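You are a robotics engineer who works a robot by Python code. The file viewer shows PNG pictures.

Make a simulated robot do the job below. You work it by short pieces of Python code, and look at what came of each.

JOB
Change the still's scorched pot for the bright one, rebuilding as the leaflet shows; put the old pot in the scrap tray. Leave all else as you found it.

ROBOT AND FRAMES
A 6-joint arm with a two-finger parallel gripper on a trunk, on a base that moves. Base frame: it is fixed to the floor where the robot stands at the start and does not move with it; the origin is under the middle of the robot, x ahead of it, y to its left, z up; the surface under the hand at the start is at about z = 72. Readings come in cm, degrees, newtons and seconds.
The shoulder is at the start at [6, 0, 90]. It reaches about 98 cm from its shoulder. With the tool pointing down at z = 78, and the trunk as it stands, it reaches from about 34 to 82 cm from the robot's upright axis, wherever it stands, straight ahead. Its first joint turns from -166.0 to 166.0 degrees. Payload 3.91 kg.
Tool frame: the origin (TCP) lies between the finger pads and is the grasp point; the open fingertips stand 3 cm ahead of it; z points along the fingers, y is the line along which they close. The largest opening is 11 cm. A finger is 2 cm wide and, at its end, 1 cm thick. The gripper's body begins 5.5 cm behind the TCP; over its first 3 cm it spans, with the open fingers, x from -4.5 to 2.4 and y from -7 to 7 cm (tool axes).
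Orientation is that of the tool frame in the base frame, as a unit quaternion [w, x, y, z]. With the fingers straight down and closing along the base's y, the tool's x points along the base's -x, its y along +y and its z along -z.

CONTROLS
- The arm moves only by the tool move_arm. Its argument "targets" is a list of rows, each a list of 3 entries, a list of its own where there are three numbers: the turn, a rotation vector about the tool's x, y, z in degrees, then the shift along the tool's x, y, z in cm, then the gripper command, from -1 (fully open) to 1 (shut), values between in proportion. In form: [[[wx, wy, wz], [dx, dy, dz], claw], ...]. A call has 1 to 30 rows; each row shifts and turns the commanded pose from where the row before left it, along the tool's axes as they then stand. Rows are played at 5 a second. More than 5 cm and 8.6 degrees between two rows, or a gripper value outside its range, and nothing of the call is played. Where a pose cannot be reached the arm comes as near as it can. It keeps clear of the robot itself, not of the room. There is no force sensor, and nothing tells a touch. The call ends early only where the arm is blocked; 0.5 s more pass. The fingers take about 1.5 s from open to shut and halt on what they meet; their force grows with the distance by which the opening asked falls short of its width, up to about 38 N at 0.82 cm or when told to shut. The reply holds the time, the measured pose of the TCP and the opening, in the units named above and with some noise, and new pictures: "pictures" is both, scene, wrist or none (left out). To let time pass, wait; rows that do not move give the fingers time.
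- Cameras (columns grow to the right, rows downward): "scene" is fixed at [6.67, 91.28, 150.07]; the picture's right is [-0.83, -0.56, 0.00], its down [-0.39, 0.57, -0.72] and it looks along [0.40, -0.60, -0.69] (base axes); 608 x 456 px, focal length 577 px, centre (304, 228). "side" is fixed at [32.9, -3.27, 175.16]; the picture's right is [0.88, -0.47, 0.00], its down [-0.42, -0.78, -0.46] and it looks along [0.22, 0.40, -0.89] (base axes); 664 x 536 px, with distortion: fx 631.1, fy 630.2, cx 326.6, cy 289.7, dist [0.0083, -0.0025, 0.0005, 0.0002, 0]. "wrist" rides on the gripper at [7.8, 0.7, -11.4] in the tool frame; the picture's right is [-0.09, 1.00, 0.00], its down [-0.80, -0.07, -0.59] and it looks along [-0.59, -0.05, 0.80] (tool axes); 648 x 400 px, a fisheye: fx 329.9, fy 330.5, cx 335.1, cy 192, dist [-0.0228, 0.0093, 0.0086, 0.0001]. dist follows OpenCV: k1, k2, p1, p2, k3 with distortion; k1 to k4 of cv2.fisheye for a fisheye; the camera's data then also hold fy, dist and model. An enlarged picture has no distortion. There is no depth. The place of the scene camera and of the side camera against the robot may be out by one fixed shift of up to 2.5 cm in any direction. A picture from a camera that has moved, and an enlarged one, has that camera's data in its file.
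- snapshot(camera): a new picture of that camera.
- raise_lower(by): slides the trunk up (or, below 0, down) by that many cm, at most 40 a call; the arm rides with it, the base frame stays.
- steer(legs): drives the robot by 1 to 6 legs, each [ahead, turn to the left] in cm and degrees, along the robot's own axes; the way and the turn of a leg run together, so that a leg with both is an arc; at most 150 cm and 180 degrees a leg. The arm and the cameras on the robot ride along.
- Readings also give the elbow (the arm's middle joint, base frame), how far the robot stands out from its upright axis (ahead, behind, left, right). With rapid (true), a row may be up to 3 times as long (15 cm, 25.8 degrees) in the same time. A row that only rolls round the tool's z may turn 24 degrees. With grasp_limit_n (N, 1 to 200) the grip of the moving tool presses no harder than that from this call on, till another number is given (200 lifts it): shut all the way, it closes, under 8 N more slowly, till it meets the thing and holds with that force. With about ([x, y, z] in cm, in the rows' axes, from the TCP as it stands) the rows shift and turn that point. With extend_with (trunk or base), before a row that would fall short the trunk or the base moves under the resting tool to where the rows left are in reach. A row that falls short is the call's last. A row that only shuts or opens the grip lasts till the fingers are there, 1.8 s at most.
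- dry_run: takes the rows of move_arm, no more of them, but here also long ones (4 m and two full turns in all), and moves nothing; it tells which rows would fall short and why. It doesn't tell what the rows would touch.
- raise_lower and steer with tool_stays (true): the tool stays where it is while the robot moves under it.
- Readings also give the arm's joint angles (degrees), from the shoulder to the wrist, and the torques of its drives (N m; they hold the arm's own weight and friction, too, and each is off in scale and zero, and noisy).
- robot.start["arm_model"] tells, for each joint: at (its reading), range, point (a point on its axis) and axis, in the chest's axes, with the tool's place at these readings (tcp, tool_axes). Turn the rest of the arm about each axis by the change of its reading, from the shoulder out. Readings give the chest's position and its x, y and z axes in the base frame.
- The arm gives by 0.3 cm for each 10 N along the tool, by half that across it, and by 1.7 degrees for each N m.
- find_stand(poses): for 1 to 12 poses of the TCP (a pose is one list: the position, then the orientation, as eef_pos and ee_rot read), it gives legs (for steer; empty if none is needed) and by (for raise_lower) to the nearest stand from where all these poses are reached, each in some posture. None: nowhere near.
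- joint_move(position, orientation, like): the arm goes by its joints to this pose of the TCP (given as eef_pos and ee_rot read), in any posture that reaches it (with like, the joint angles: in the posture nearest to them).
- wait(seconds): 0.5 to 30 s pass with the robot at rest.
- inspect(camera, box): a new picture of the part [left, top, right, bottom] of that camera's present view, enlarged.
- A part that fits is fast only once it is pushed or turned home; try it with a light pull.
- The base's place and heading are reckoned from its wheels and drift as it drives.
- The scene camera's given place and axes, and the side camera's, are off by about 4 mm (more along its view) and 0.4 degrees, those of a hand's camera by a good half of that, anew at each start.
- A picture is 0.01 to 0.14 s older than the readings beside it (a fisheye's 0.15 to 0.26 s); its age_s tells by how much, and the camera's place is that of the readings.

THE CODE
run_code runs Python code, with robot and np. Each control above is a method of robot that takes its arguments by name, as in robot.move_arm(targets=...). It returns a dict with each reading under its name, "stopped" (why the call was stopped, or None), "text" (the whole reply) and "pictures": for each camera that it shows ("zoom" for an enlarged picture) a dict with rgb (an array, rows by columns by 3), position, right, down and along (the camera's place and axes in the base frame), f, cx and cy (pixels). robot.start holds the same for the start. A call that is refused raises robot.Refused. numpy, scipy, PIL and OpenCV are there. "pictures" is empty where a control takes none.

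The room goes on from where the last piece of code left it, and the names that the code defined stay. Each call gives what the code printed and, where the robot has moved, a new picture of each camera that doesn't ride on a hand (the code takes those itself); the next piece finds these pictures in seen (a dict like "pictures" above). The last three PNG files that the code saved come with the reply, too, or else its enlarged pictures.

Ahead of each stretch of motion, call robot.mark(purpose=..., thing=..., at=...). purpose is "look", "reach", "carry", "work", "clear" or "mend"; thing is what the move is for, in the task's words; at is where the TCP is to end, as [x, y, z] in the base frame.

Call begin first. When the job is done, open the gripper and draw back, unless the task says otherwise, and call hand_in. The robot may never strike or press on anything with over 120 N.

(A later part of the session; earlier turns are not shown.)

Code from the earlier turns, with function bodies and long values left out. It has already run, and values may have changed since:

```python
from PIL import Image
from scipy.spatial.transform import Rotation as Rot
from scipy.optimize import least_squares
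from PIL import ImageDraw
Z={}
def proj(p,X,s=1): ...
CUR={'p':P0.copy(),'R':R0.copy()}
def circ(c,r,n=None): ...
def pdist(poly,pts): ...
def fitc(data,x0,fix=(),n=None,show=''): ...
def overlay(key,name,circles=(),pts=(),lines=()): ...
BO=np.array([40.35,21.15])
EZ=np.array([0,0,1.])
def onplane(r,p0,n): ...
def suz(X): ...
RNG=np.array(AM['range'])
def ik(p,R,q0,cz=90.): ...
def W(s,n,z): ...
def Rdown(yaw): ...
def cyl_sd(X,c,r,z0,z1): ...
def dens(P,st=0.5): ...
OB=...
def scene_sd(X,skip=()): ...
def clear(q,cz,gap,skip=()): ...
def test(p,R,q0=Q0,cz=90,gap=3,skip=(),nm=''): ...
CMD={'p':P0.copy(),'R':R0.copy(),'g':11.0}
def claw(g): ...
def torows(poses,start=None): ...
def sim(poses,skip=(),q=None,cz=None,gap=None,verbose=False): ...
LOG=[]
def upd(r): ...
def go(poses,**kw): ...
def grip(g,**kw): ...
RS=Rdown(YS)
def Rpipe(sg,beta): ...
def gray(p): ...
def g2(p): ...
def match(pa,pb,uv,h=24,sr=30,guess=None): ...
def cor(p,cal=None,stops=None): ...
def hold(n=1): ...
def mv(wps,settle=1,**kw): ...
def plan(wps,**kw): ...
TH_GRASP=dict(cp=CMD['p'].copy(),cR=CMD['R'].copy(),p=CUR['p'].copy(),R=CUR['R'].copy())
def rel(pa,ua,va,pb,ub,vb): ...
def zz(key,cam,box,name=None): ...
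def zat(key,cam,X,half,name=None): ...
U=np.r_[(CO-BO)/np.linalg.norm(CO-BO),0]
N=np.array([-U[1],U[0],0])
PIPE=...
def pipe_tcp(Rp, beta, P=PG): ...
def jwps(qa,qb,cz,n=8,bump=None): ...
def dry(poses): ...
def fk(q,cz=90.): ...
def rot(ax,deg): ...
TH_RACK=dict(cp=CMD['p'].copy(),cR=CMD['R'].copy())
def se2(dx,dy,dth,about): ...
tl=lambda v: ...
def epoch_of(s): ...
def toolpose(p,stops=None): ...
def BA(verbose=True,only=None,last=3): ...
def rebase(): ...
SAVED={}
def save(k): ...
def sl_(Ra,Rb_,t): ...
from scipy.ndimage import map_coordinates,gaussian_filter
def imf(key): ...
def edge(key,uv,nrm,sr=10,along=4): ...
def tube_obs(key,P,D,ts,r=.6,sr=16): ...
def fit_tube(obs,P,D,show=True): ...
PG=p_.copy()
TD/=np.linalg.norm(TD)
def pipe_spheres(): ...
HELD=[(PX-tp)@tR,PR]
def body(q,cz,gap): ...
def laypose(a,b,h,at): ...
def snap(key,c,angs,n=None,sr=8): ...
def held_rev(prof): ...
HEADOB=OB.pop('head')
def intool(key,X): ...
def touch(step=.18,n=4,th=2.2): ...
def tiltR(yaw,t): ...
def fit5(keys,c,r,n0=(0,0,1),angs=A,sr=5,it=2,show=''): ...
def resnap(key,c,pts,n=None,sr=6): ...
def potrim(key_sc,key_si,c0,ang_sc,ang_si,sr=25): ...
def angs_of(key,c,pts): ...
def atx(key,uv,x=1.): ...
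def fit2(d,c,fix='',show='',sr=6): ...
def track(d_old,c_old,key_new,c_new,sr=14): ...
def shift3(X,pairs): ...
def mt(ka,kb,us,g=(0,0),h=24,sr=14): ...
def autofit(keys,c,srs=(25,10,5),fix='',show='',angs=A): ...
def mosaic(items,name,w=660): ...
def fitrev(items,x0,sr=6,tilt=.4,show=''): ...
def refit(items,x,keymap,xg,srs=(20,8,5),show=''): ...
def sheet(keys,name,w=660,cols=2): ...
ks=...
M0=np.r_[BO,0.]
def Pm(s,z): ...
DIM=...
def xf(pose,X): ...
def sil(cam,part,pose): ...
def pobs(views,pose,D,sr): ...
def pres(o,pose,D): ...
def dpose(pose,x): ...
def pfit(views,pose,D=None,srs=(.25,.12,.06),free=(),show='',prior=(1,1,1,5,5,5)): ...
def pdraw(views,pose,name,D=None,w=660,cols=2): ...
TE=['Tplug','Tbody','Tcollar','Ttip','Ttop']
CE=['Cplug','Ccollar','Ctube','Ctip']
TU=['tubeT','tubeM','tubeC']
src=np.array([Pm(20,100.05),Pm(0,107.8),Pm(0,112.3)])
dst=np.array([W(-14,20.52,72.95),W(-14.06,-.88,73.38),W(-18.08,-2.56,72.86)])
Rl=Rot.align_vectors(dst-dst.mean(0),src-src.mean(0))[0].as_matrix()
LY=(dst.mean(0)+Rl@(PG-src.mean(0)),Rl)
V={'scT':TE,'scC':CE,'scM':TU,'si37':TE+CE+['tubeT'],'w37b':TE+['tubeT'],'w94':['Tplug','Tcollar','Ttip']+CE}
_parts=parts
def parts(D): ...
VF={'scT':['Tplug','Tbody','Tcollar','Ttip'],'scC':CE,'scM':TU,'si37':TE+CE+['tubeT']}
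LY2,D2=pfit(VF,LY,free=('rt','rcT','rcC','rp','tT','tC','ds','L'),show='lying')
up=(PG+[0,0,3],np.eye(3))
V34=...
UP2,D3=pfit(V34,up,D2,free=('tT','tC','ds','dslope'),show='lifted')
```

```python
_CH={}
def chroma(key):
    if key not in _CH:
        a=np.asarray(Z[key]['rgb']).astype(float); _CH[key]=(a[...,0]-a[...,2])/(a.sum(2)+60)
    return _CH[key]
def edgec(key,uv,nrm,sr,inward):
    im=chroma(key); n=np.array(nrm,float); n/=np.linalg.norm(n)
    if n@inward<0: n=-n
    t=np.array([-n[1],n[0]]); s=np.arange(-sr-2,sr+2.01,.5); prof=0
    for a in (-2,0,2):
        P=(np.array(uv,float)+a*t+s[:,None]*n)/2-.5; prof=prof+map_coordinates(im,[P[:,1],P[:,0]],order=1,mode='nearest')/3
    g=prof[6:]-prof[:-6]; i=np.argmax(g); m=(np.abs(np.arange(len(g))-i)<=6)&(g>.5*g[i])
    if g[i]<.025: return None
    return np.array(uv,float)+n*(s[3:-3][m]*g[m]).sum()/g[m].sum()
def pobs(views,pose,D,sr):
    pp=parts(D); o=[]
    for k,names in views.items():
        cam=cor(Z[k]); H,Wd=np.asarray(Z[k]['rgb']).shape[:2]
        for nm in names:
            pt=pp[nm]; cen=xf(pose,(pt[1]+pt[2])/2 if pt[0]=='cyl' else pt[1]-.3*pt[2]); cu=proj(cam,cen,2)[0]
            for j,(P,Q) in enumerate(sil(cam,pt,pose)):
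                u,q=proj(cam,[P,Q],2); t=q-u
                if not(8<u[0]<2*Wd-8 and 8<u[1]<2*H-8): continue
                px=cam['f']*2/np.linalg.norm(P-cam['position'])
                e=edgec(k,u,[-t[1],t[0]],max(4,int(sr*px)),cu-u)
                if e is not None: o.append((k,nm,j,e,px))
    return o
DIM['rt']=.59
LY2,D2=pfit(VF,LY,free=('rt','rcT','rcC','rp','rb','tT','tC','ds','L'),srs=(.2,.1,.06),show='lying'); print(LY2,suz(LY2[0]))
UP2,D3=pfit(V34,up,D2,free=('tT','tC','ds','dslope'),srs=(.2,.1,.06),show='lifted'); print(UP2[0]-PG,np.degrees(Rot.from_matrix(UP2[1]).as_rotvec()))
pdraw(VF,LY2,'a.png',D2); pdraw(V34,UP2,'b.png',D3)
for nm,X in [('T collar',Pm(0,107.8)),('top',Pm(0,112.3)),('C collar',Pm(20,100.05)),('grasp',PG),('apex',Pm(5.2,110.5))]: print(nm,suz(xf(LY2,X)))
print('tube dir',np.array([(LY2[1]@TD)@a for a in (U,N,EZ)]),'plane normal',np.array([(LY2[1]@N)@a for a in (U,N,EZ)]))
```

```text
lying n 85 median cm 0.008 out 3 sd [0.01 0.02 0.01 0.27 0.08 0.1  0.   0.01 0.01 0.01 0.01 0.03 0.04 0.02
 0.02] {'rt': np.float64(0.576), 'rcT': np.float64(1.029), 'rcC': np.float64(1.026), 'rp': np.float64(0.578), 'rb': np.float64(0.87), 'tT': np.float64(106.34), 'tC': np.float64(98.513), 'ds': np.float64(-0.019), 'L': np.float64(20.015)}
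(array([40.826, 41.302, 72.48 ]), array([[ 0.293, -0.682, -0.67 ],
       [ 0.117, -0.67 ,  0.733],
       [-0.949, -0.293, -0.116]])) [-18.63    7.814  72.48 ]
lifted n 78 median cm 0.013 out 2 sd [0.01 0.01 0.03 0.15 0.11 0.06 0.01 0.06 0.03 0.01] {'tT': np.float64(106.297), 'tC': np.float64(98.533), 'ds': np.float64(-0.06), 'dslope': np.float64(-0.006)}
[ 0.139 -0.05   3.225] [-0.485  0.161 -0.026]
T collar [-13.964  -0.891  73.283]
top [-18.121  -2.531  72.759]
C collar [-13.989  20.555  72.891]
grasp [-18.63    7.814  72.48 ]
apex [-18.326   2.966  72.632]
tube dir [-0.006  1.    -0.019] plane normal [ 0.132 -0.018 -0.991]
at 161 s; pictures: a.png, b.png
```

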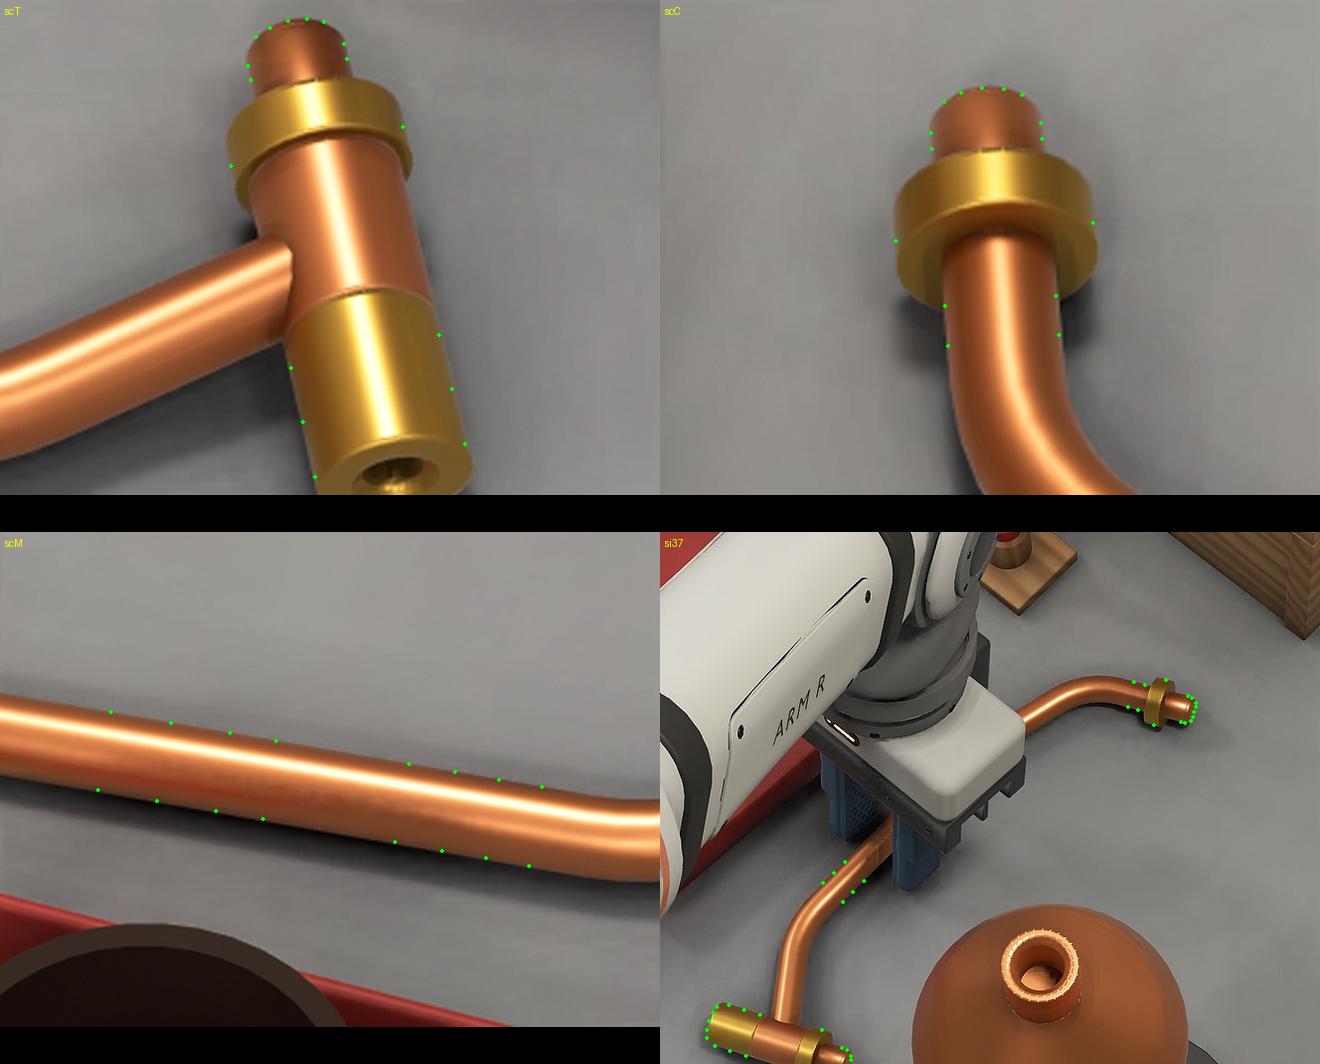

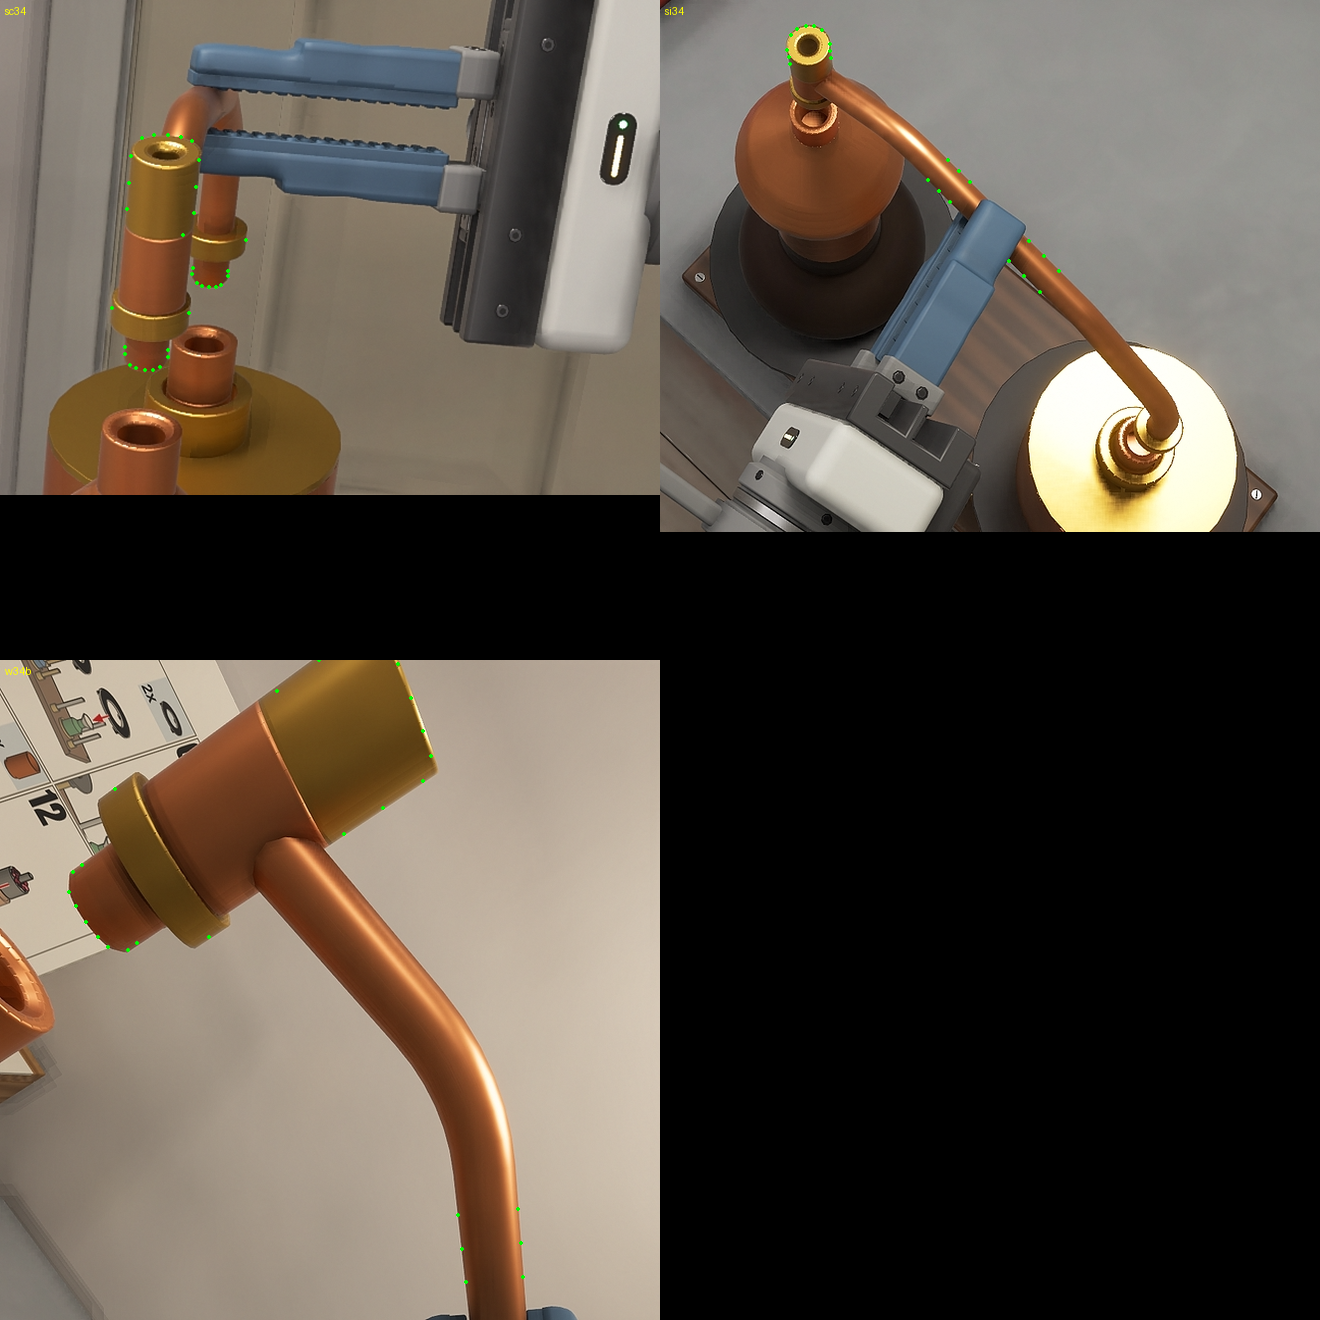

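```python
DIM=dict(D2); LY=LY2
HELD.clear(); OB['head']=HEADOB
def pipegrasp(beta,tilt=0.,depth=2.6,along=0.):
    td=LY[1]@TD; y=np.cross(EZ,td); y/=np.linalg.norm(y); y=rot(td,tilt)@y
    x=-td; z=np.cross(x,y); R=np.c_[x,y,z]; R=rot(y,beta)@R
    if R[2,0]<np.sin(np.radians(beta))*.5: R=rot(y,-2*beta)@R
    X=xf(LY,PG-((PG-M0)@N)*N+along*TD)
    return X-depth*R[:,2],R
def install(p,R,pose=None):
    pose=pose or LY; Ri=pose[1].T; return PG+Ri@(p-pose[0]),Ri@R
qq=[l['q'] for l in LOG if np.linalg.norm(l['cp']-SAVED['pipe_on']['p'])<1]; print(qq); QP=qq[0]
for beta in (6,10,13):
    p,R=pipegrasp(beta); pi,Ri=install(p,R); print('beta',beta,p,'low corner',min((p+R@[a,b,3])[2] for a in(-1,1) for b in (-2.3,2.3))-71.84,'\n install',pi,Ri[:,2])
    for cz in (85,90,95,102):
        q=test(pi,Ri,QP,cz,1.2); test(pi+[0,0,6],Ri,q,cz,1.2,nm='   up')
print(RNG.T)
```

```text
[array([ -0.8,  -7. ,   0. , 140.1, 142.2,  53.5, -42.7]), array([ -0.5,  -7.1,   0. , 139.8, 141.7,  53.2, -42.1])]
beta 6 [41.124 41.422 75.084] low corner 0.1433211084125503 
 install [ 41.33   10.886 108.616] [0.903 0.399 0.16 ]
 cz 85 q [ -5. -11.   0. 139. 156.  50. -51.] err 0.00  [(5.4, 'head', 'body'), (6.7, 'cooler', 'body'), (7.5, 'column', 'body')]
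   up cz 85 q [ -5. -16.   0. 132. 151.  40. -44.] err 0.00  [(6.8, 'head', 'body'), (11.0, 'cooler', 'body'), (11.3, 'column', 'body')]
 cz 90 q [ -5.  -6.   0. 143. 159.  59. -55.] err 0.00  [(5.4, 'head', 'body'), (6.7, 'cooler', 'body'), (7.5, 'column', 'body')]
   up cz 90 q [ -5. -12.   0. 138. 155.  48. -50.] err 0.00  [(6.8, 'head', 'body'), (11.0, 'cooler', 'body'), (11.3, 'column', 'body')]
 cz 95 q [ -5.   2.   0. 147. 160.  69. -60.] err 0.00  [(5.4, 'head', 'body'), (6.7, 'cooler', 'body'), (7.5, 'column', 'body')]
   up cz 95 q [ -5.  -7.   0. 142. 158.  57. -55.] err 0.00  [(6.8, 'head', 'body'), (11.0, 'cooler', 'body'), (11.3, 'column', 'body')]
 cz 102 q [ -5.  14.   0. 149. 162.  84. -65.] err 0.00 LIMIT [(5.4, 'head', 'body'), (6.7, 'cooler', 'body'), (7.5, 'column', 'body')]
   up cz 102 q [ -5.   3.   0. 147. 161.  71. -60.] err 0.00 LIMIT [(6.8, 'head', 'body'), (11.0, 'cooler', 'body'), (11.3, 'column', 'body')]
beta 10 [41.291 41.487 75.055] low corner 0.07880713842692444 
 install [ 41.413  10.737 108.555] [0.871 0.457 0.183]
 cz 85 q [ -2. -10.   0. 138. 149.  55. -47.] err 0.00  [(5.8, 'head', 'body'), (6.0, 'cooler', 'body'), (7.8, 'column', 'body')]
   up cz 85 q [ -2. -14.   0. 132. 144.  45. -39.] err 0.00  [(7.0, 'head', 'body'), (10.5, 'cooler', 'body'), (11.3, 'column', 'body')]
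 cz 90 q [ -2.  -4.   0. 143. 152.  63. -52.] err 0.00  [(5.8, 'head', 'body'), (6.0, 'cooler', 'body'), (7.8, 'column', 'body')]
   up cz 90 q [ -2. -11.   0. 138. 149.  53. -45.] err 0.00  [(7.0, 'head', 'body'), (10.5, 'cooler', 'body'), (11.3, 'column', 'body')]
 cz 95 q [ -2.   3.   0. 146. 154.  73. -57.] err 0.00  [(5.8, 'head', 'body'), (6.0, 'cooler', 'body'), (7.8, 'column', 'body')]
   up cz 95 q [ -2.  -5.   0. 142. 152.  62. -51.] err 0.00  [(7.0, 'head', 'body'), (10.5, 'cooler', 'body'), (11.3, 'column', 'body')]
 cz 102 q [ -2.  16.   0. 148. 155.  86. -64.] err 0.00 LIMIT [(5.8, 'head', 'body'), (6.0, 'cooler', 'body'), (7.8, 'column', 'body')]
   up cz 102 q [ -2.   5.   0. 146. 154.  75. -58.] err 0.00  [(7.0, 'head', 'body'), (10.5, 'cooler', 'body'), (11.3, 'column', 'body')]
beta 13 [41.415 41.535 75.025] low corner 0.03227476931409967 
 install [ 41.483  10.629 108.511] [0.844 0.498 0.2  ]
 cz 85 q [ -0.  -8.   0. 138. 145.  58. -44.] err 0.00  [(5.6, 'cooler', 'body'), (5.8, 'head', 'finger'), (8.0, 'column', 'body')]
   up cz 85 q [ -0. -13.   0. 132. 140.  50. -36.] err 0.00  [(7.2, 'head', 'body'), (10.2, 'cooler', 'body'), (11.4, 'column', 'body')]
 cz 90 q [ -0.  -3.   0. 142. 148.  67. -50.] err 0.00  [(5.6, 'cooler', 'body'), (5.8, 'head', 'finger'), (8.0, 'column', 'body')]
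   up cz 90 q [ -0.  -9.   0. 137. 144.  57. -43.] err 0.00  [(7.2, 'head', 'body'), (10.2, 'cooler', 'body'), (11.4, 'column', 'body')]
 cz 95 q [ -0.   5.   0. 145. 150.  75. -56.] err 0.00  [(5.6, 'cooler', 'body'), (5.8, 'head', 'finger'), (8.0, 'column', 'body')]
   up cz 95 q [ -0.  -4.   0. 141. 147.  65. -49.] err 0.00  [(7.2, 'head', 'body'), (10.2, 'cooler', 'body'), (11.4, 'column', 'body')]
 cz 102 q [ -0.  17.   0. 148. 151.  88. -63.] err 0.00 LIMIT [(5.6, 'cooler', 'body'), (5.8, 'head', 'finger'), (8.0, 'column', 'body')]
   up cz 102 q [ -0.   6.   0. 146. 150.  77. -57.] err 0.00  [(7.2, 'head', 'body'), (10.2, 'cooler', 'body'), (11.4, 'column', 'body')]
[[-164.  -84.    0.    2. -164. -115. -172.]
 [ 164.  118.    0.  147.  164.  115.  172.]]
at 161 s; pictures: none, as the robot has not moved
```

```python
print(TH_RACK,TH_GRASP)
OB['pipe']='pipe'; PIPEOB=OB.pop('pipe_down')
for cz in (86,88,90,95):
  for t in (0,10,15,20):
    R=tiltR(42,t); p=np.array([51.97,51.75,79.87]); 
    q=test(p,R,np.array([-42,60,0,40,0,60,0.]),cz,3,nm=f't{t} rack',skip=('thermo',)); q=test(p+[0,0,6],R,q,cz,3,nm='    up',skip=('thermo',))
    R=tiltR(25,t); p=np.array([40.25,21.05,117.5]); q=test(p,R,np.array([-25,20,0,60,0,90,0.]),cz,3,nm='    socket'); q=test(p+[0,0,5],R,q,cz,3,nm='    above')
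del OB['pipe']; OB['pipe_down']=PIPEOB
```

```text
), (12.1, 'head', 'finger'), (20.6, 'column', 'finger')]
t15 rack cz 86 q [-42.  54.   0.  52.  -0.  59.   0.] err 0.00  [(1.9, 'leaflet', 'body'), (4.3, 'head', 'fore'), (4.9, 'table', 'finger')]
    up cz 86 q [-42.  53.   0.  45.  -0.  67.   0.] err 0.00  [(2.6, 'leaflet', 'finger'), (5.3, 'head', 'fore'), (7.2, 'pipe', 'fore')]
    socket cz 86 q [-25.   8.   0.  69.  -0.  88.   0.] err 0.00  [(2.4, 'pipe', 'finger'), (7.1, 'head', 'finger'), (15.6, 'column', 'finger')]
    above cz 86 q [-25.  11.   0.  56.  -0.  98.   0.] err 0.00  [(7.3, 'pipe', 'finger'), (12.1, 'head', 'finger'), (20.6, 'column', 'finger')]
t20 rack cz 86 q [-42.  51.   0.  59.  -0.  50.   1.] err 0.00  [(2.4, 'leaflet', 'finger'), (4.7, 'head', 'fore'), (4.9, 'table', 'finger')]
    up cz 86 q [-42.  49.   0.  53.  -0.  58.   0.] err 0.00  [(2.4, 'leaflet', 'finger'), (6.0, 'head', 'fore'), (7.4, 'pipe', 'fore')]
    socket cz 86 q [-25.   5.   0.  74.  -0.  82.   0.] err 0.00  [(2.4, 'pipe', 'finger'), (7.1, 'head', 'finger'), (15.6, 'column', 'finger')]
    above cz 86 q [-25.   8.   0.  61.  -0.  91.   0.] err 0.00  [(7.3, 'pipe', 'finger'), (12.1, 'head', 'finger'), (20.6, 'column', 'finger')]
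t0 rack cz 88 q [-42.  75.   0.  11.   0.  93.   0.] err 0.21  [(0.2, 'leaflet', 'body'), (4.1, 'head', 'fore'), (4.9, 'table', 'finger')]
    up cz 88 q [-42.  71.   0.  11.   0.  96.   0.] err 1.19  [(3.9, 'leaflet', 'body'), (4.0, 'head', 'fore'), (5.6, 'column', 'fore')]
    socket cz 88 q [-25.  16.   0.  60.   0. 104.   0.] err 0.00  [(2.5, 'pipe', 'finger'), (7.1, 'head', 'finger'), (15.6, 'column', 'finger')]
    above cz 88 q [-25.  20.   0.  45.   0. 115.   0.] err 0.00  [(7.4, 'pipe', 'finger'), (12.1, 'head', 'finger'), (20.6, 'column', 'finger')]
t10 rack cz 88 q [-42.  59.   0.  45.  -0.  66.   0.] err 0.00  [(1.3, 'leaflet', 'body'), (4.3, 'head', 'fore'), (4.9, 'table', 'finger')]
    up cz 88 q [-42.  58.   0.  38.  -0.  74.   0.] err 0.00  [(2.8, 'leaflet', 'finger'), (4.9, 'head', 'fore'), (7.2, 'pipe', 'fore')]
    socket cz 88 q [-25.  10.   0.  69.  -0.  91.   0.] err 0.00  [(2.4, 'pipe', 'finger'), (7.1, 'head', 'finger'), (15.6, 'column', 'finger')]
    above cz 88 q [-25.  13.   0.  56.  -0. 101.   0.] err 0.00  [(7.3, 'pipe', 'finger'), (12.1, 'head', 'finger'), (20.6, 'column', 'finger')]
t15 rack cz 88 q [-42.  55.   0.  53.  -0.  57.   0.] err 0.00  [(1.9, 'leaflet', 'body'), (4.6, 'head', 'fore'), (4.9, 'table', 'finger')]
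    up cz 88 q [-42.  53.   0.  48.  -0.  64.   0.] err 0.00  [(2.6, 'leaflet', 'finger'), (5.8, 'head', 'fore'), (7.2, 'pipe', 'fore')]
    socket cz 88 q [-25.   7.   0.  74.  -0.  85.   0.] err 0.00  [(2.4, 'pipe', 'finger'), (7.1, 'head', 'finger'), (15.6, 'column', 'finger')]
    above cz 88 q [-25.  10.   0.  62.  -0.  94.   0.] err 0.00  [(7.3, 'pipe', 'finger'), (12.1, 'head', 'finger'), (20.6, 'column', 'finger')]
t20 rack cz 88 q [-42.  52.   0.  60.  -0.  48.   1.] err 0.00  [(2.4, 'leaflet', 'finger'), (4.9, 'table', 'finger'), (5.0, 'head', 'fore')]
    up cz 88 q [-42.  50.   0.  55.  -0.  55.   0.] err 0.00  [(2.4, 'leaflet', 'finger'), (6.6, 'head', 'fore'), (7.3, 'pipe', 'fore')]
    socket cz 88 q [-25.   4.   0.  78.  -0.  78.   0.] err 0.00  [(2.4, 'pipe', 'finger'), (7.1, 'head', 'finger'), (15.6, 'column', 'finger')]
    above cz 88 q [-25.   6.   0.  67.  -0.  87.   0.] err 0.00  [(7.3, 'pipe', 'finger'), (12.1, 'head', 'finger'), (20.6, 'column', 'finger')]
t0 rack cz 90 q [-42.  75.   0.  15.   0.  90.   0.] err 0.00  [(0.1, 'leaflet', 'body'), (4.0, 'head', 'fore'), (4.9, 'table', 'finger')]
    up cz 90 q [-42.  73.   0.  11.   0.  95.   0.] err 0.82  [(3.7, 'leaflet', 'body'), (4.0, 'head', 'fore'), (5.7, 'column', 'fore')]
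    socket cz 90 q [-25.  15.   0.  65.   0. 100.   0.] err 0.00  [(2.5, 'pipe', 'finger'), (7.1, 'head', 'finger'), (15.6, 'column', 'finger')]
    above cz 90 q [-25.  18.   0.  52.   0. 110.   0.] err 0.00  [(7.4, 'pipe', 'finger'), (12.1, 'head', 'finger'), (20.6, 'column', 'finger')]
t10 rack cz 90 q [-42.  60.   0.  46.  -0.  64.   0.] err 0.00  [(1.3, 'leaflet', 'body'), (4.5, 'head', 'fore'), (4.9, 'table', 'finger')]
    up cz 90 q [-42.  58.   0.  41.  -0.  71.   0.] err 0.00  [(2.8, 'leaflet', 'finger'), (5.5, 'head', 'fore'), (7.2, 'pipe', 'fore')]
    socket cz 90 q [-25.   9.   0.  74.  -0.  88.   0.] err 0.00  [(2.4, 'pipe', 'finger'), (7.1, 'head', 'finger'), (15.6, 'column', 'finger')]
    above cz 90 q [-25.  11.   0.  62.  -0.  97.   0.] err 0.00  [(7.3, 'pipe', 'finger'), (12.1, 'head', 'finger'), (20.6, 'column', 'finger')]
t15 rack cz 90 q [-42.  56.   0.  54.  -0.  54.   0.] err 0.00  [(1.9, 'leaflet', 'body'), (4.9, 'head', 'fore'), (4.9, 'table', 'finger')]
    up cz 90 q [-42.  54.   0.  50.  -0.  61.   0.] err 0.00  [(2.6, 'leaflet', 'finger'), (6.4, 'head', 'fore'), (7.2, 'pipe', 'fore')]
    socket cz 90 q [-25.   6.   0.  78.  -0.  81.   0.] err 0.00  [(2.4, 'pipe', 'finger'), (7.1, 'head', 'finger'), (15.6, 'column', 'finger')]
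    above cz 90 q [-25.   8.   0.  67.  -0.  90.   0.] err 0.00  [(7.3, 'pipe', 'finger'), (12.1, 'head', 'finger'), (20.6, 'column', 'finger')]
t20 rack cz 90 q [-42.  53.   0.  61.  -0.  46.   1.] err 0.00  [(2.4, 'leaflet', 'finger'), (4.9, 'table', 'finger'), (5.4, 'head', 'fore')]
    up cz 90 q [-42.  50.   0.  57.  -0.  53.   0.] err 0.00  [(2.4, 'leaflet', 'finger'), (7.2, 'head', 'fore'), (7.3, 'pipe', 'fore')]
    socket cz 90 q [-25.   3.   0.  82.  -0.  75.   0.] err 0.00  [(2.4, 'pipe', 'finger'), (7.1, 'head', 'finger'), (15.6, 'column', 'finger')]
    above cz 90 q [-25.   5.   0.  71.  -0.  83.   0.] err 0.00  [(7.3, 'pipe', 'finger'), (12.1, 'head', 'finger'), (20.6, 'column', 'finger')]
t0 rack cz 95 q [-42.  74.   0.  25.   0.  81.   0.] err 0.00  [(0.1, 'leaflet', 'body'), (4.1, 'head', 'fore'), (4.9, 'table', 'finger')]
    up cz 95 q [-42.  76.   0.  11.   0.  93.   0.] err 0.08  [(3.2, 'leaflet', 'body'), (4.0, 'head', 'fore'), (6.1, 'column', 'fore')]
    socket cz 95 q [-25.  13.   0.  75.   0.  92.   0.] err 0.00  [(2.5, 'pipe', 'finger'), (7.1, 'head', 'finger'), (15.6, 'column', 'finger')]
    above cz 95 q [-25.  15.   0.  65.   0. 100.   0.] err 0.00  [(7.4, 'pipe', 'finger'), (12.1, 'head', 'finger'), (20.6, 'column', 'finger')]
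t10 rack cz 95 q [-42.  63.   0.  49.  -0.  59.   0.] err 0.00  [(1.3, 'leaflet', 'body'), (4.9, 'table', 'finger'), (5.3, 'head', 'fore')]
    up cz 95 q [-42.  59.   0.  46.  -0.  65.   0.] err 0.00  [(2.8, 'leaflet', 'finger'), (7.1, 'head', 'fore'), (7.3, 'pipe', 'fore')]
    socket cz 95 q [-25.   7.   0.  83.  -0.  80.   0.] err 0.00  [(2.4, 'pipe', 'finger'), (7.1, 'head', 'finger'), (15.6, 'column', 'finger')]
    above cz 95 q [-25.   9.   0.  74.  -0.  88.   0.] err 0.00  [(7.3, 'pipe', 'finger'), (12.1, 'head', 'finger'), (20.6, 'column', 'finger')]
t15 rack cz 95 q [-42.  59.   0.  56.  -0.  49.   0.] err 0.00  [(1.9, 'leaflet', 'body'), (4.9, 'table', 'finger'), (5.9, 'head', 'fore')]
    up cz 95 q [-42.  56.   0.  54.  -0.  56.   0.] err 0.00  [(2.6, 'leaflet', 'finger'), (7.3, 'pipe', 'fore'), (8.0, 'head', 'fore')]
    socket cz 95 q [-25.   5.   0.  87.  -0.  73.   0.] err 0.00  [(2.4, 'pipe', 'finger'), (7.1, 'head', 'finger'), (15.6, 'column', 'finger')]
    above cz 95 q [-25.   6.   0.  78.  -0.  81.   0.] err 0.00  [(7.3, 'pipe', 'finger'), (12.1, 'head', 'finger'), (20.6, 'column', 'finger')]
t20 rack cz 95 q [-42.  57.   0.  63.  -0.  41.   1.] err 0.00  [(2.4, 'leaflet', 'finger'), (4.9, 'table', 'finger'), (6.4, 'head', 'fore')]
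    up cz 95 q [-42.  53.   0.  60.  -0.  47.   1.] err 0.00  [(2.4, 'leaflet', 'finger'), (7.5, 'pipe', 'fore'), (8.8, 'head', 'fore')]
    socket cz 95 q [-25.   2.   0.  91.  -0.  67.   0.] err 0.00  [(2.4, 'pipe', 'finger'), (7.1, 'head', 'finger'), (15.6, 'column', 'finger')]
    above cz 95 q [-25.   3.   0.  82.  -0.  75.   0.] err 0.00  [(7.3, 'pipe', 'finger'), (12.1, 'head', 'finger'), (20.6, 'column', 'finger')]
at 161 s; pictures: none, as the robot has not moved
```

```python
PP,RPK=pipegrasp(8,depth=2.58); PI,RI=install(PP,RPK); print(PP,PI,RI[:,2])
p0=CMD['p'].copy(); BY=-13
wps=[dict(p=p0+[0,0,6.5],R=RS,g=3.8,v=3,b=2.5),dict(p=np.array([38.5,36,112.]),R=sl_(RS,RPK,.6),g=3.2,v=4,b=6),dict(p=PP+[0,0,3.2-BY],R=RPK,g=2.8,v=4)]
pl=plan(wps,start=dict(CMD,g=3.8)); q=sim(pl,verbose=True)
for dz in (0,-4,-8,-13): test(PP+[0,0,3.2-BY+dz],RPK,q,CUR['cz']+dz,2.8)
q=test(PP,RPK,q,CUR['cz']+BY,2.8)
pts=np.array([Pm(s,z) for s,z in PIPE]); dense=np.concatenate([np.linspace(a,b,4,endpoint=False) for a,b in zip(pts[:-1],pts[1:])]+[np.linspace(Pm(0,106.9),Pm(0,111.6),6),np.linspace(Pm(20,99.1),Pm(20,100.3),3)])
rad=np.r_[np.full(len(dense)-9,.6),[.6,1.05,.9,.9,.9,.9],[.6,.8,1.05]]
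PIPE_HELD=[(dense-PI)@RI,rad]
HELD[:]=PIPE_HELD; OB.pop('pipe_down')
wps2=[dict(p=PP+[0,0,11],R=RPK,v=3,b=5),dict(p=W(-19,5,106),R=sl_(RI,RPK,.8),v=4,b=8),dict(p=W(-6,0,122),R=sl_(RI,RPK,.4),v=4,b=6),dict(p=PI+[0,0,7.5],R=RI,v=3.5,b=3),dict(p=PI+[0,0,2.2],R=RI,v=1.5)]
pl2=plan(wps2,start=dict(p=PP,R=RPK,g=0)); sim(pl2,q=q,cz=CUR['cz']+BY,gap=1.2,verbose=True)
HELD.clear(); OB['pipe_down']=PIPEOB
```

```text
[41.205 41.453 75.051] [ 41.388  10.819 108.588] [0.887 0.428 0.171]
0 [ 40.3  21.1 109.6] [-25.  15.   0.  96.   0.  69.   4.] [(0.8, 'head', 'finger'), (7.7, 'column', 'finger')]
1 [ 40.3  21.1 111.4] [-25.  14.   0.  94.   0.  72.   4.] [(1.5, 'head', 'finger'), (9.5, 'column', 'finger')]
2 [ 40.2  21.3 113.9] [-25.  13.   0.  91.   0.  76.   4.] [(3.7, 'head', 'finger'), (12.0, 'column', 'finger')]
3 [ 40.   23.  114.8] [-27.  14.   0.  88.   0.  78.   6.] [(4.4, 'head', 'finger'), (12.9, 'column', 'finger')]
4 [ 39.6  26.5 114.1] [-31.  17.   0.  86.   0.  79.  10.] [(4.2, 'head', 'finger'), (12.2, 'column', 'finger')]
5 [ 39.2  30.2 113.3] [-34.  20.   0.  82.   1.  81.  13.] [(6.1, 'head', 'finger'), (12.1, 'column', 'finger')]
6 [ 38.9  33.4 112.1] [-37.  24.   0.  79.   1.  81.  16.] [(7.6, 'head', 'finger'), (12.4, 'column', 'finger')]
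7 [ 38.9  35.8 110. ] [-39.  27.   0.  78.   2.  81.  17.] [(8.5, 'head', 'finger'), (12.4, 'column', 'finger')]
8 [ 39.2  37.3 107. ] [-39.  30.   0.  78.   2.  79.  18.] [(9.3, 'head', 'finger'), (12.0, 'column', 'finger')]
9 [ 39.6  38.3 103.4] [-40.  33.   0.  78.   2.  76.  18.] [(8.2, 'head', 'body'), (11.8, 'column', 'finger')]
10 [40.1 39.2 99.8] [-40.  36.   0.  78.   3.  73.  18.] [(7.4, 'head', 'body'), (11.0, 'column', 'body')]
11 [40.5 40.1 96.3] [-40.  40.   0.  78.   3.  70.  18.] [(8.0, 'head', 'body'), (10.1, 'column', 'body')]
12 [40.9 40.8 93.6] [-41.  43.   0.  77.   3.  69.  18.] [(8.8, 'head', 'body'), (10.2, 'column', 'body')]
13 [41.1 41.3 91.9] [-41.  45.   0.  76.   3.  68.  18.] [(9.3, 'head', 'body'), (10.4, 'oldpot', 'finger')]
14 [41.2 41.5 91.3] [-41.  45.   0.  76.   3.  67.  18.] [(9.5, 'head', 'body'), (9.9, 'oldpot', 'finger')]
15 rows; q min [-41.  13.   0.  76.  -0.  67.   4.] max [-25.  45.   0.  97.   3.  81.  18.] max dq [4. 4. 0. 3. 0. 4. 4.] end [-41.  45.   0.  76.   3.  67.  18.]
   [(0.8, 'head', 'finger', 0), (7.7, 'column', 'finger', 0), (9.9, 'oldpot', 'finger', 14), (12.0, 'pot', 'body', 14), (12.0, 'ring', 'finger', 14)]
 cz 101.97 q [-41.  45.   0.  76.   3.  67.  18.] err 0.00  [(9.5, 'head', 'body'), (9.9, 'oldpot', 'finger'), (10.9, 'column', 'body')]
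 cz 97.97 q [-41.  45.   0.  76.   3.  67.  18.] err 0.00  [(8.0, 'oldpot', 'finger'), (9.4, 'head', 'fore'), (9.7, 'pot', 'body')]
 cz 93.97 q [-41.  45.   0.  76.   3.  67.  18.] err 0.00  [(5.8, 'oldpot', 'finger'), (6.2, 'pipe_down', 'finger'), (7.1, 'head', 'fore')]
 cz 88.97 q [-41.  45.   0.  76.   3.  67.  18.] err 0.00  [(1.2, 'pipe_down', 'finger'), (3.3, 'table', 'finger'), (3.6, 'oldpot', 'body')]
 cz 88.97 q [-41.  48.   0.  77.   3.  64.  18.] err 0.00  [(-0.2, 'pipe_down', 'finger'), (0.1, 'table', 'finger'), (2.4, 'oldpot', 'body')]
0 [41.2 41.5 75.9] [-41.  47.   0.  76.   3.  65.  18.] [(0.8, 'table', 'held'), (3.0, 'oldpot', 'body')]
1 [41.2 41.5 78. ] [-41.  46.   0.  76.   3.  67.  18.] [(2.9, 'table', 'held'), (3.5, 'oldpot', 'body')]
2 [41.2 41.5 81. ] [-41.  44.   0.  74.   3.  70.  18.] [(5.2, 'ring', 'held'), (5.3, 'leaflet', 'held')]
3 [41.1 41.4 83.9] [-41.  42.   0.  73.   4.  73.  19.] [(5.3, 'ring', 'held'), (5.4, 'leaflet', 'held')]
4 [40.9 41.4 87. ] [-41.  39.   0.  73.   4.  75.  19.] [(5.8, 'leaflet', 'held'), (5.9, 'ring', 'held')]
5 [40.5 41.3 90.8] [-40.  35.   0.  74.   7.  75.  21.] [(8.0, 'ring', 'held'), (8.3, 'leaflet', 'held')]
6 [39.8 41.1 94.7] [-39.  31.   0.  75.   9.  75.  22.] [(7.3, 'head', 'body'), (9.2, 'column', 'body')]
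7 [39.2 40.9 98.6] [-39.  27.   0.  76.  12.  74.  24.] [(6.9, 'head', 'body'), (9.6, 'column', 'body')]
8 [ 38.7  40.4 102.4] [-38.  23.   0.  77.  15.  72.  26.] [(6.9, 'head', 'body'), (10.8, 'column', 'body')]
9 [ 38.4  39.4 105.5] [-36.  18.   0.  79.  18.  70.  28.] [(7.1, 'head', 'body'), (11.8, 'column', 'body')]
10 [ 38.2  38.3 107.9] [-35.  15.   0.  82.  21.  67.  28.] [(7.5, 'head', 'body'), (12.6, 'column', 'body')]
11 [ 38.1  36.8 110.3] [-33.  11.   0.  85.  24.  63.  29.] [(7.0, 'head', 'body'), (13.5, 'column', 'body')]
12 [ 38.1  35.  112.5] [-30.   6.   0.  89.  28.  59.  28.] [(6.8, 'head', 'body'), (14.4, 'column', 'body')]
13 [ 38.   33.1 114.6] [-28.   2.   0.  92.  33.  55.  28.] [(7.3, 'head', 'body'), (14.9, 'column', 'held')]
14 [ 38.   31.3 116.8] [-25.  -1.   0.  95.  38.  52.  27.] [(8.4, 'head', 'body'), (15.8, 'column', 'held')]
15 [ 38.1  29.3 118.8] [-22.  -5.   0.  98.  44.  48.  25.] [(9.5, 'head', 'body'), (16.7, 'column', 'held')]
16 [ 38.2  27.3 120. ] [-19.  -8.   0. 102.  52.  44.  22.] [(10.1, 'head', 'body'), (17.2, 'column', 'held')]
17 [ 38.5  25.3 120.5] [-17. -10.   0. 107.  60.  40.  17.] [(10.2, 'head', 'body'), (17.2, 'column', 'held')]
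18 [ 38.8  23.3 120.5] [-14. -12.   0. 111.  71.  37.  10.] [(10.1, 'head', 'body'), (16.9, 'column', 'held')]
19 [ 39.2  21.3 120. ] [-12. -14.   0. 116.  85.  35.  -1.] [(9.6, 'head', 'body'), (15.8, 'cooler', 'held')]
20 [ 39.6  19.1 119.2] [ -9. -15.   0. 121. 100.  34. -12.] [(8.9, 'head', 'held'), (13.4, 'cooler', 'held')]
21 [ 40.1  17.  118.4] [ -7. -15.   0. 125. 115.  36. -23.] [(7.7, 'head', 'held'), (11.2, 'cooler', 'held')]
22 [ 40.5  14.8 117.6] [ -6. -15.   0. 129. 129.  38. -32.] [(6.7, 'head', 'held'), (9.2, 'cooler', 'held')]
23 [ 41.   12.7 116.8] [ -5. -14.   0. 133. 141.  42. -40.] [(6.3, 'head', 'held'), (7.4, 'cooler', 'held')]
24 [ 41.3  11.4 115.6] [ -4. -13.   0. 135. 148.  46. -44.] [(5.7, 'head', 'held'), (5.8, 'cooler', 'held')]
25 [ 41.4  10.9 114.5] [ -4. -12.   0. 137. 151.  49. -46.] [(4.5, 'cooler', 'held'), (4.7, 'head', 'held')]
26 [ 41.4  10.8 113.1] [ -4. -11.   0. 138. 152.  51. -48.] [(3.1, 'cooler', 'held'), (3.4, 'head', 'held')]
27 [ 41.4  10.8 111.6] [ -4.  -9.   0. 140. 153.  54. -50.] [(1.6, 'cooler', 'held'), (1.9, 'head', 'held')]
28 [ 41.4  10.8 110.8] [ -4.  -9.   0. 140. 154.  55. -50.] [(0.8, 'cooler', 'held'), (1.1, 'head', 'held')]
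29 rows; q min [-41. -15.   0.  73.   3.  34. -50.] max [ -4.  48.   0. 140. 154.  75.  29.] max dq [ 3.  4.  0.  5. 15.  4. 12.] end [ -4.  -9.   0. 140. 154.  55. -50.]
   [(0.8, 'cooler', 'held', 28), (0.8, 'table', 'held', 0), (1.1, 'head', 'held', 28), (3.0, 'oldpot', 'body', 0), (5.2, 'ring', 'held', 0)]
at 161 s; pictures: none, as the robot has not moved
```

```python
robot.mark(purpose='clear',thing='head',at=(p0+[0,0,5]).tolist())
go([(p0,RS,3.8)]+pl[:3])
robot.mark(purpose='reach',thing='pipe',at=PP.tolist())
go(pl[3:])
cz0=CUR['cz']
r=robot.raise_lower(by=BY); CMD['p']=CMD['p']+[0,0,r['chest position'][2]-cz0]; upd(r); print(r['text'][:300])
zat('si96h','side',(40.25,21.05,107.3),16); zat('sc96h','scene',(40.25,21.05,107),16)
zat('si96c','side',(47.3,2.42,99.5),16); zat('sc96c','scene',(47.3,2.42,99.3),16)
zz('w96','wrist',[160,0,480,260],'a.png')
sheet(['si96h','sc96h','si96c','sc96c'],'b.png')
```

```text
t 162.6 stopped None pos [ 40.21  21.36 113.9 ] err [-0.033  0.057 -0.026] rot err [-0.07 -0.2   0.15] gap 3.86 
  q [-25.4  13.2   0.   91.3  -0.1  75.4   4.5] cz 101.96 tq [ -0.51 -20.18  -0.45  -6.65  -0.15   0.3    0.35]
t 165.5 stopped None pos [41.31 41.72 91.24] err [ 0.105  0.267 -0.011] rot err [ 0.01 -0.21  0.26] gap 2.89 
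  q [-41.2  45.6   0.   75.2   3.2  67.6  18.2] cz 101.96 tq [ -0.84 -34.02  -0.26  -5.82   0.     0.42   0.4 ]
t 167.5 stopped None pos [41.34 41.67 78.32] err [0.135 0.217 0.139] rot err [ 0.01 -0.21  0.26] gap 2.89 
  q [-41.2  45.6   0.   75.2   3.2  67.6  18.3] cz 88.89 tq [ -0.9  -34.3   -0.35  -5.59  -0.16   0.27   0.35]
time_s: 167.5
eef_pos: [41.34, 41.67, 78.32]
ee_rot: [-0.076, -0.186, 0.979, -0.015]
finger_gap: 2.89
joint angles: [-41.2, 45.6, 0.0, 75.2, 3.2, 67.6, 18.3]
joint torques: [-0.9, -34.3, -0.35, -5.59, -0.16, 0.27, 0.35]
elbow: [18.9, 20.96, 114.27]
trunk travel left (down, up): [-31.5, 29.5]
robot x
at 168 s; pictures: scene, side, a.png, b.png
```

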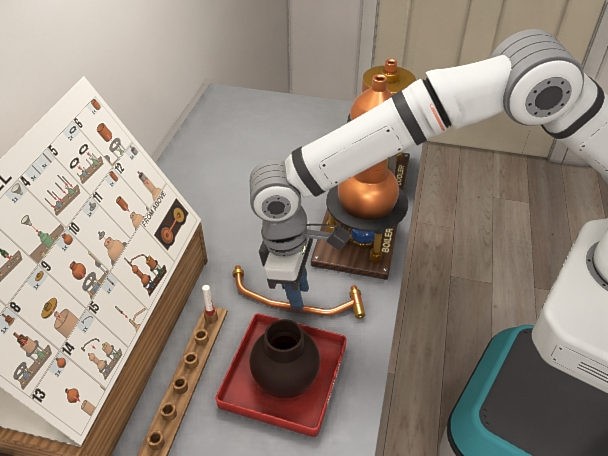

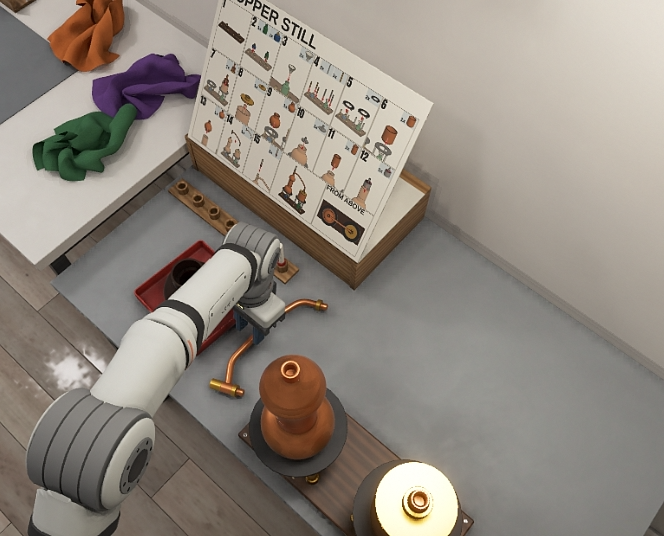

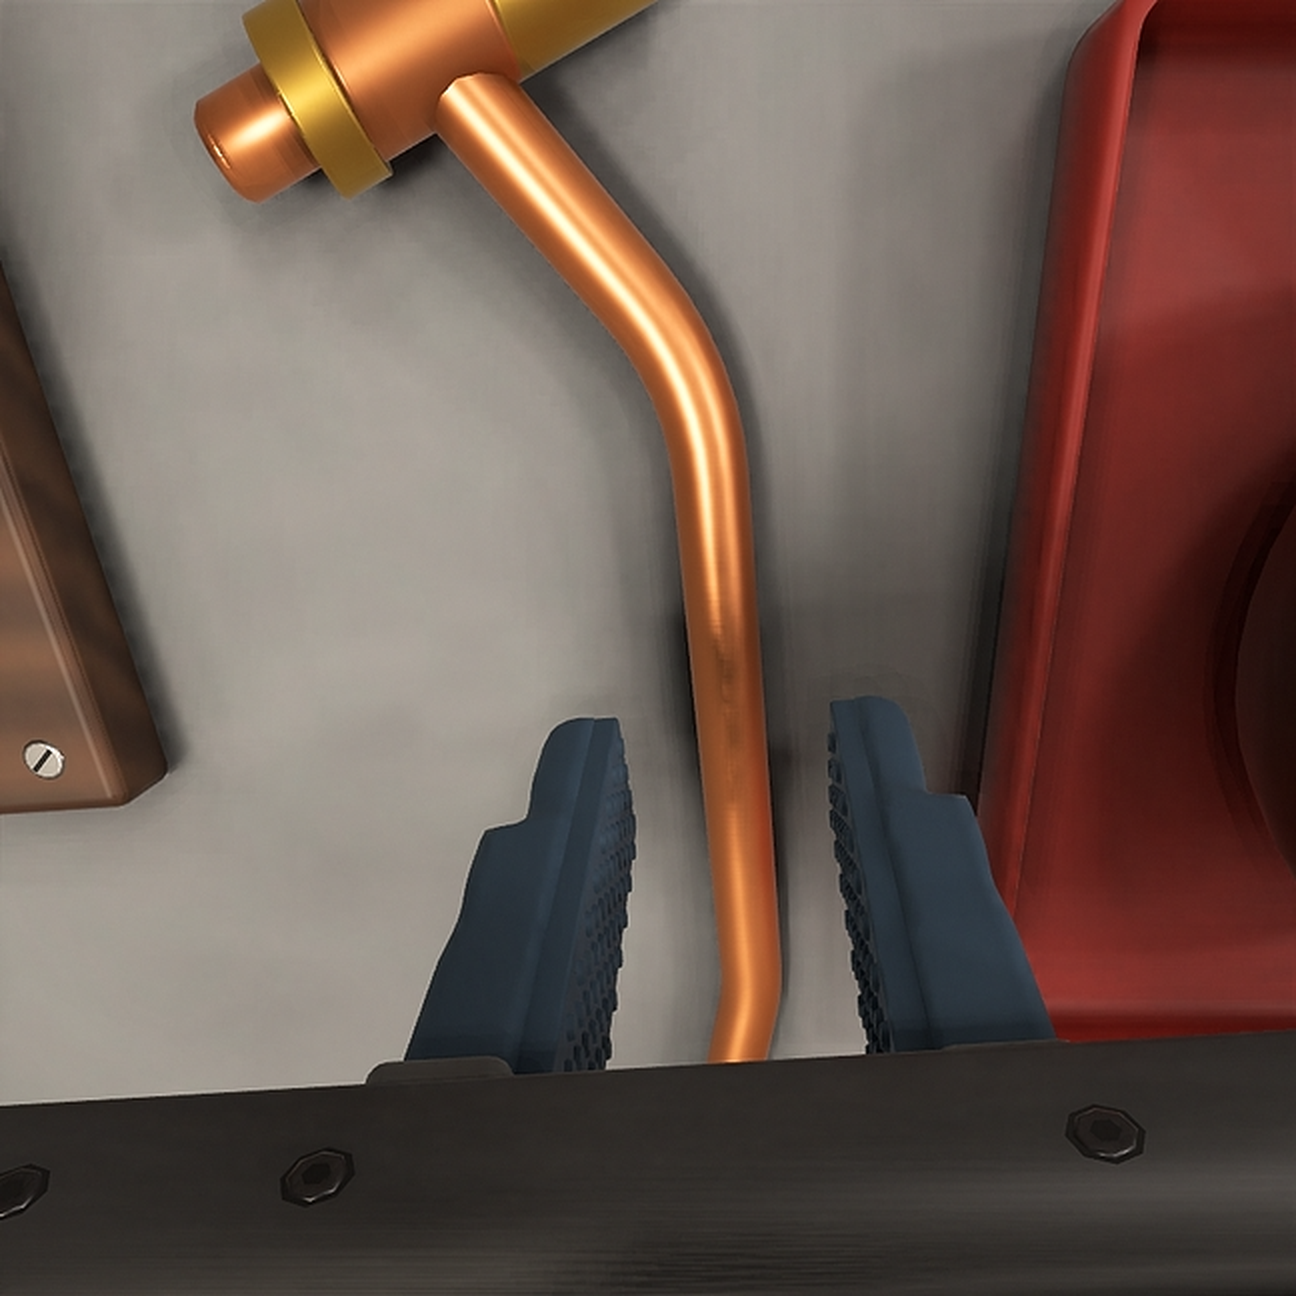

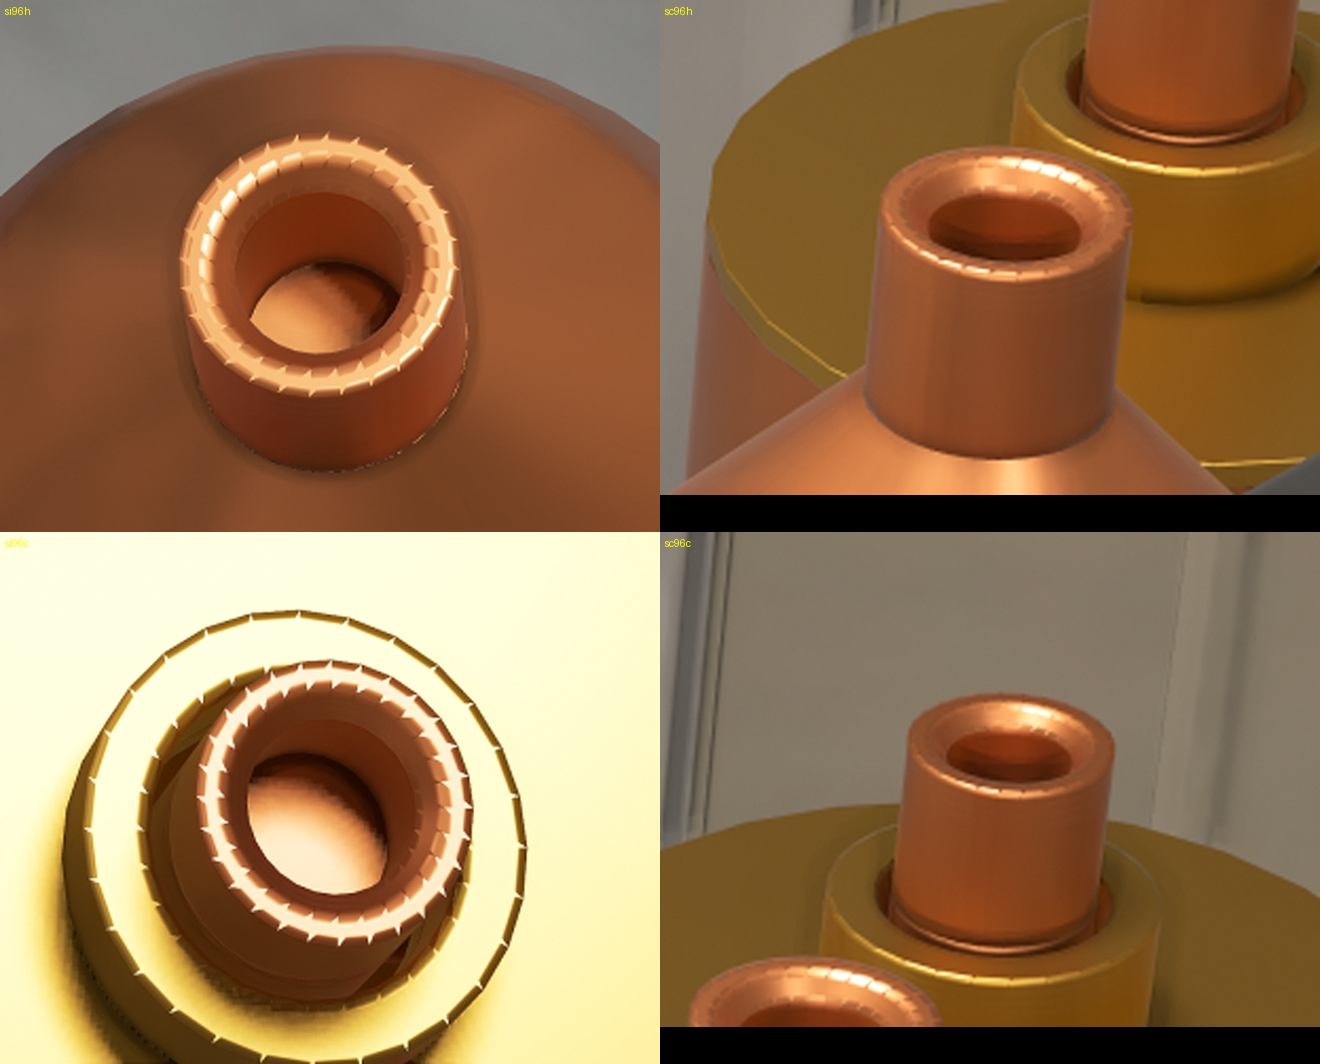

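```python
HN2=autofit(['si96h','sc96h'],[40.24,21.07,107.46,1.09],srs=(18,10,6),show='head neck')
CN2=autofit(['si96c','sc96c'],[47.3,2.42,99.72,1.09],srs=(18,10,6),show='cooler neck')
print('span',np.linalg.norm((HN2-CN2)[:2]))
mosaic([('si96h',[HN2]),('sc96h',[HN2]),('si96c',[CN2]),('sc96c',[CN2])],'b.png')
VW={'w96':['Tplug','Tcollar','Ttip','Tbody']+TU}
LW,_=pfit(VW,LY,srs=(.25,.1,.05),show='wrist',prior=(1,1,1,.3,.3,.3)); print(LW[0]-LY[0],np.degrees(Rot.from_matrix(LW[1]@LY[1].T).as_rotvec()))
pdraw(VW,LW,'a.png',w=1000,cols=1)
print('tube in tool',intool('w96',xf(LW,PG)), 'dir',CMD['R'].T@LW[1]@TD)
zat('sc96f','scene',PP+[0,0,0],25,'c.png')
```

```text
head neck [ 40.16   21.099 107.535   1.062] median px 2.1 rms 2.5
cooler neck [47.355  2.432 99.674  1.059] median px 2.6 rms 3.1
span 20.00531656618933
wrist n 28 median cm 0.009 out 3 sd [0.01 0.01 0.06 0.29 0.29 0.1 ] {}
[-0.063 -0.059  0.039] [-0.149  0.188  0.07 ]
tube in tool [-0.413 -0.036  5.668] dir [-0.991  0.001 -0.135]
at 168 s; pictures: b.png, a.png, c.png
```

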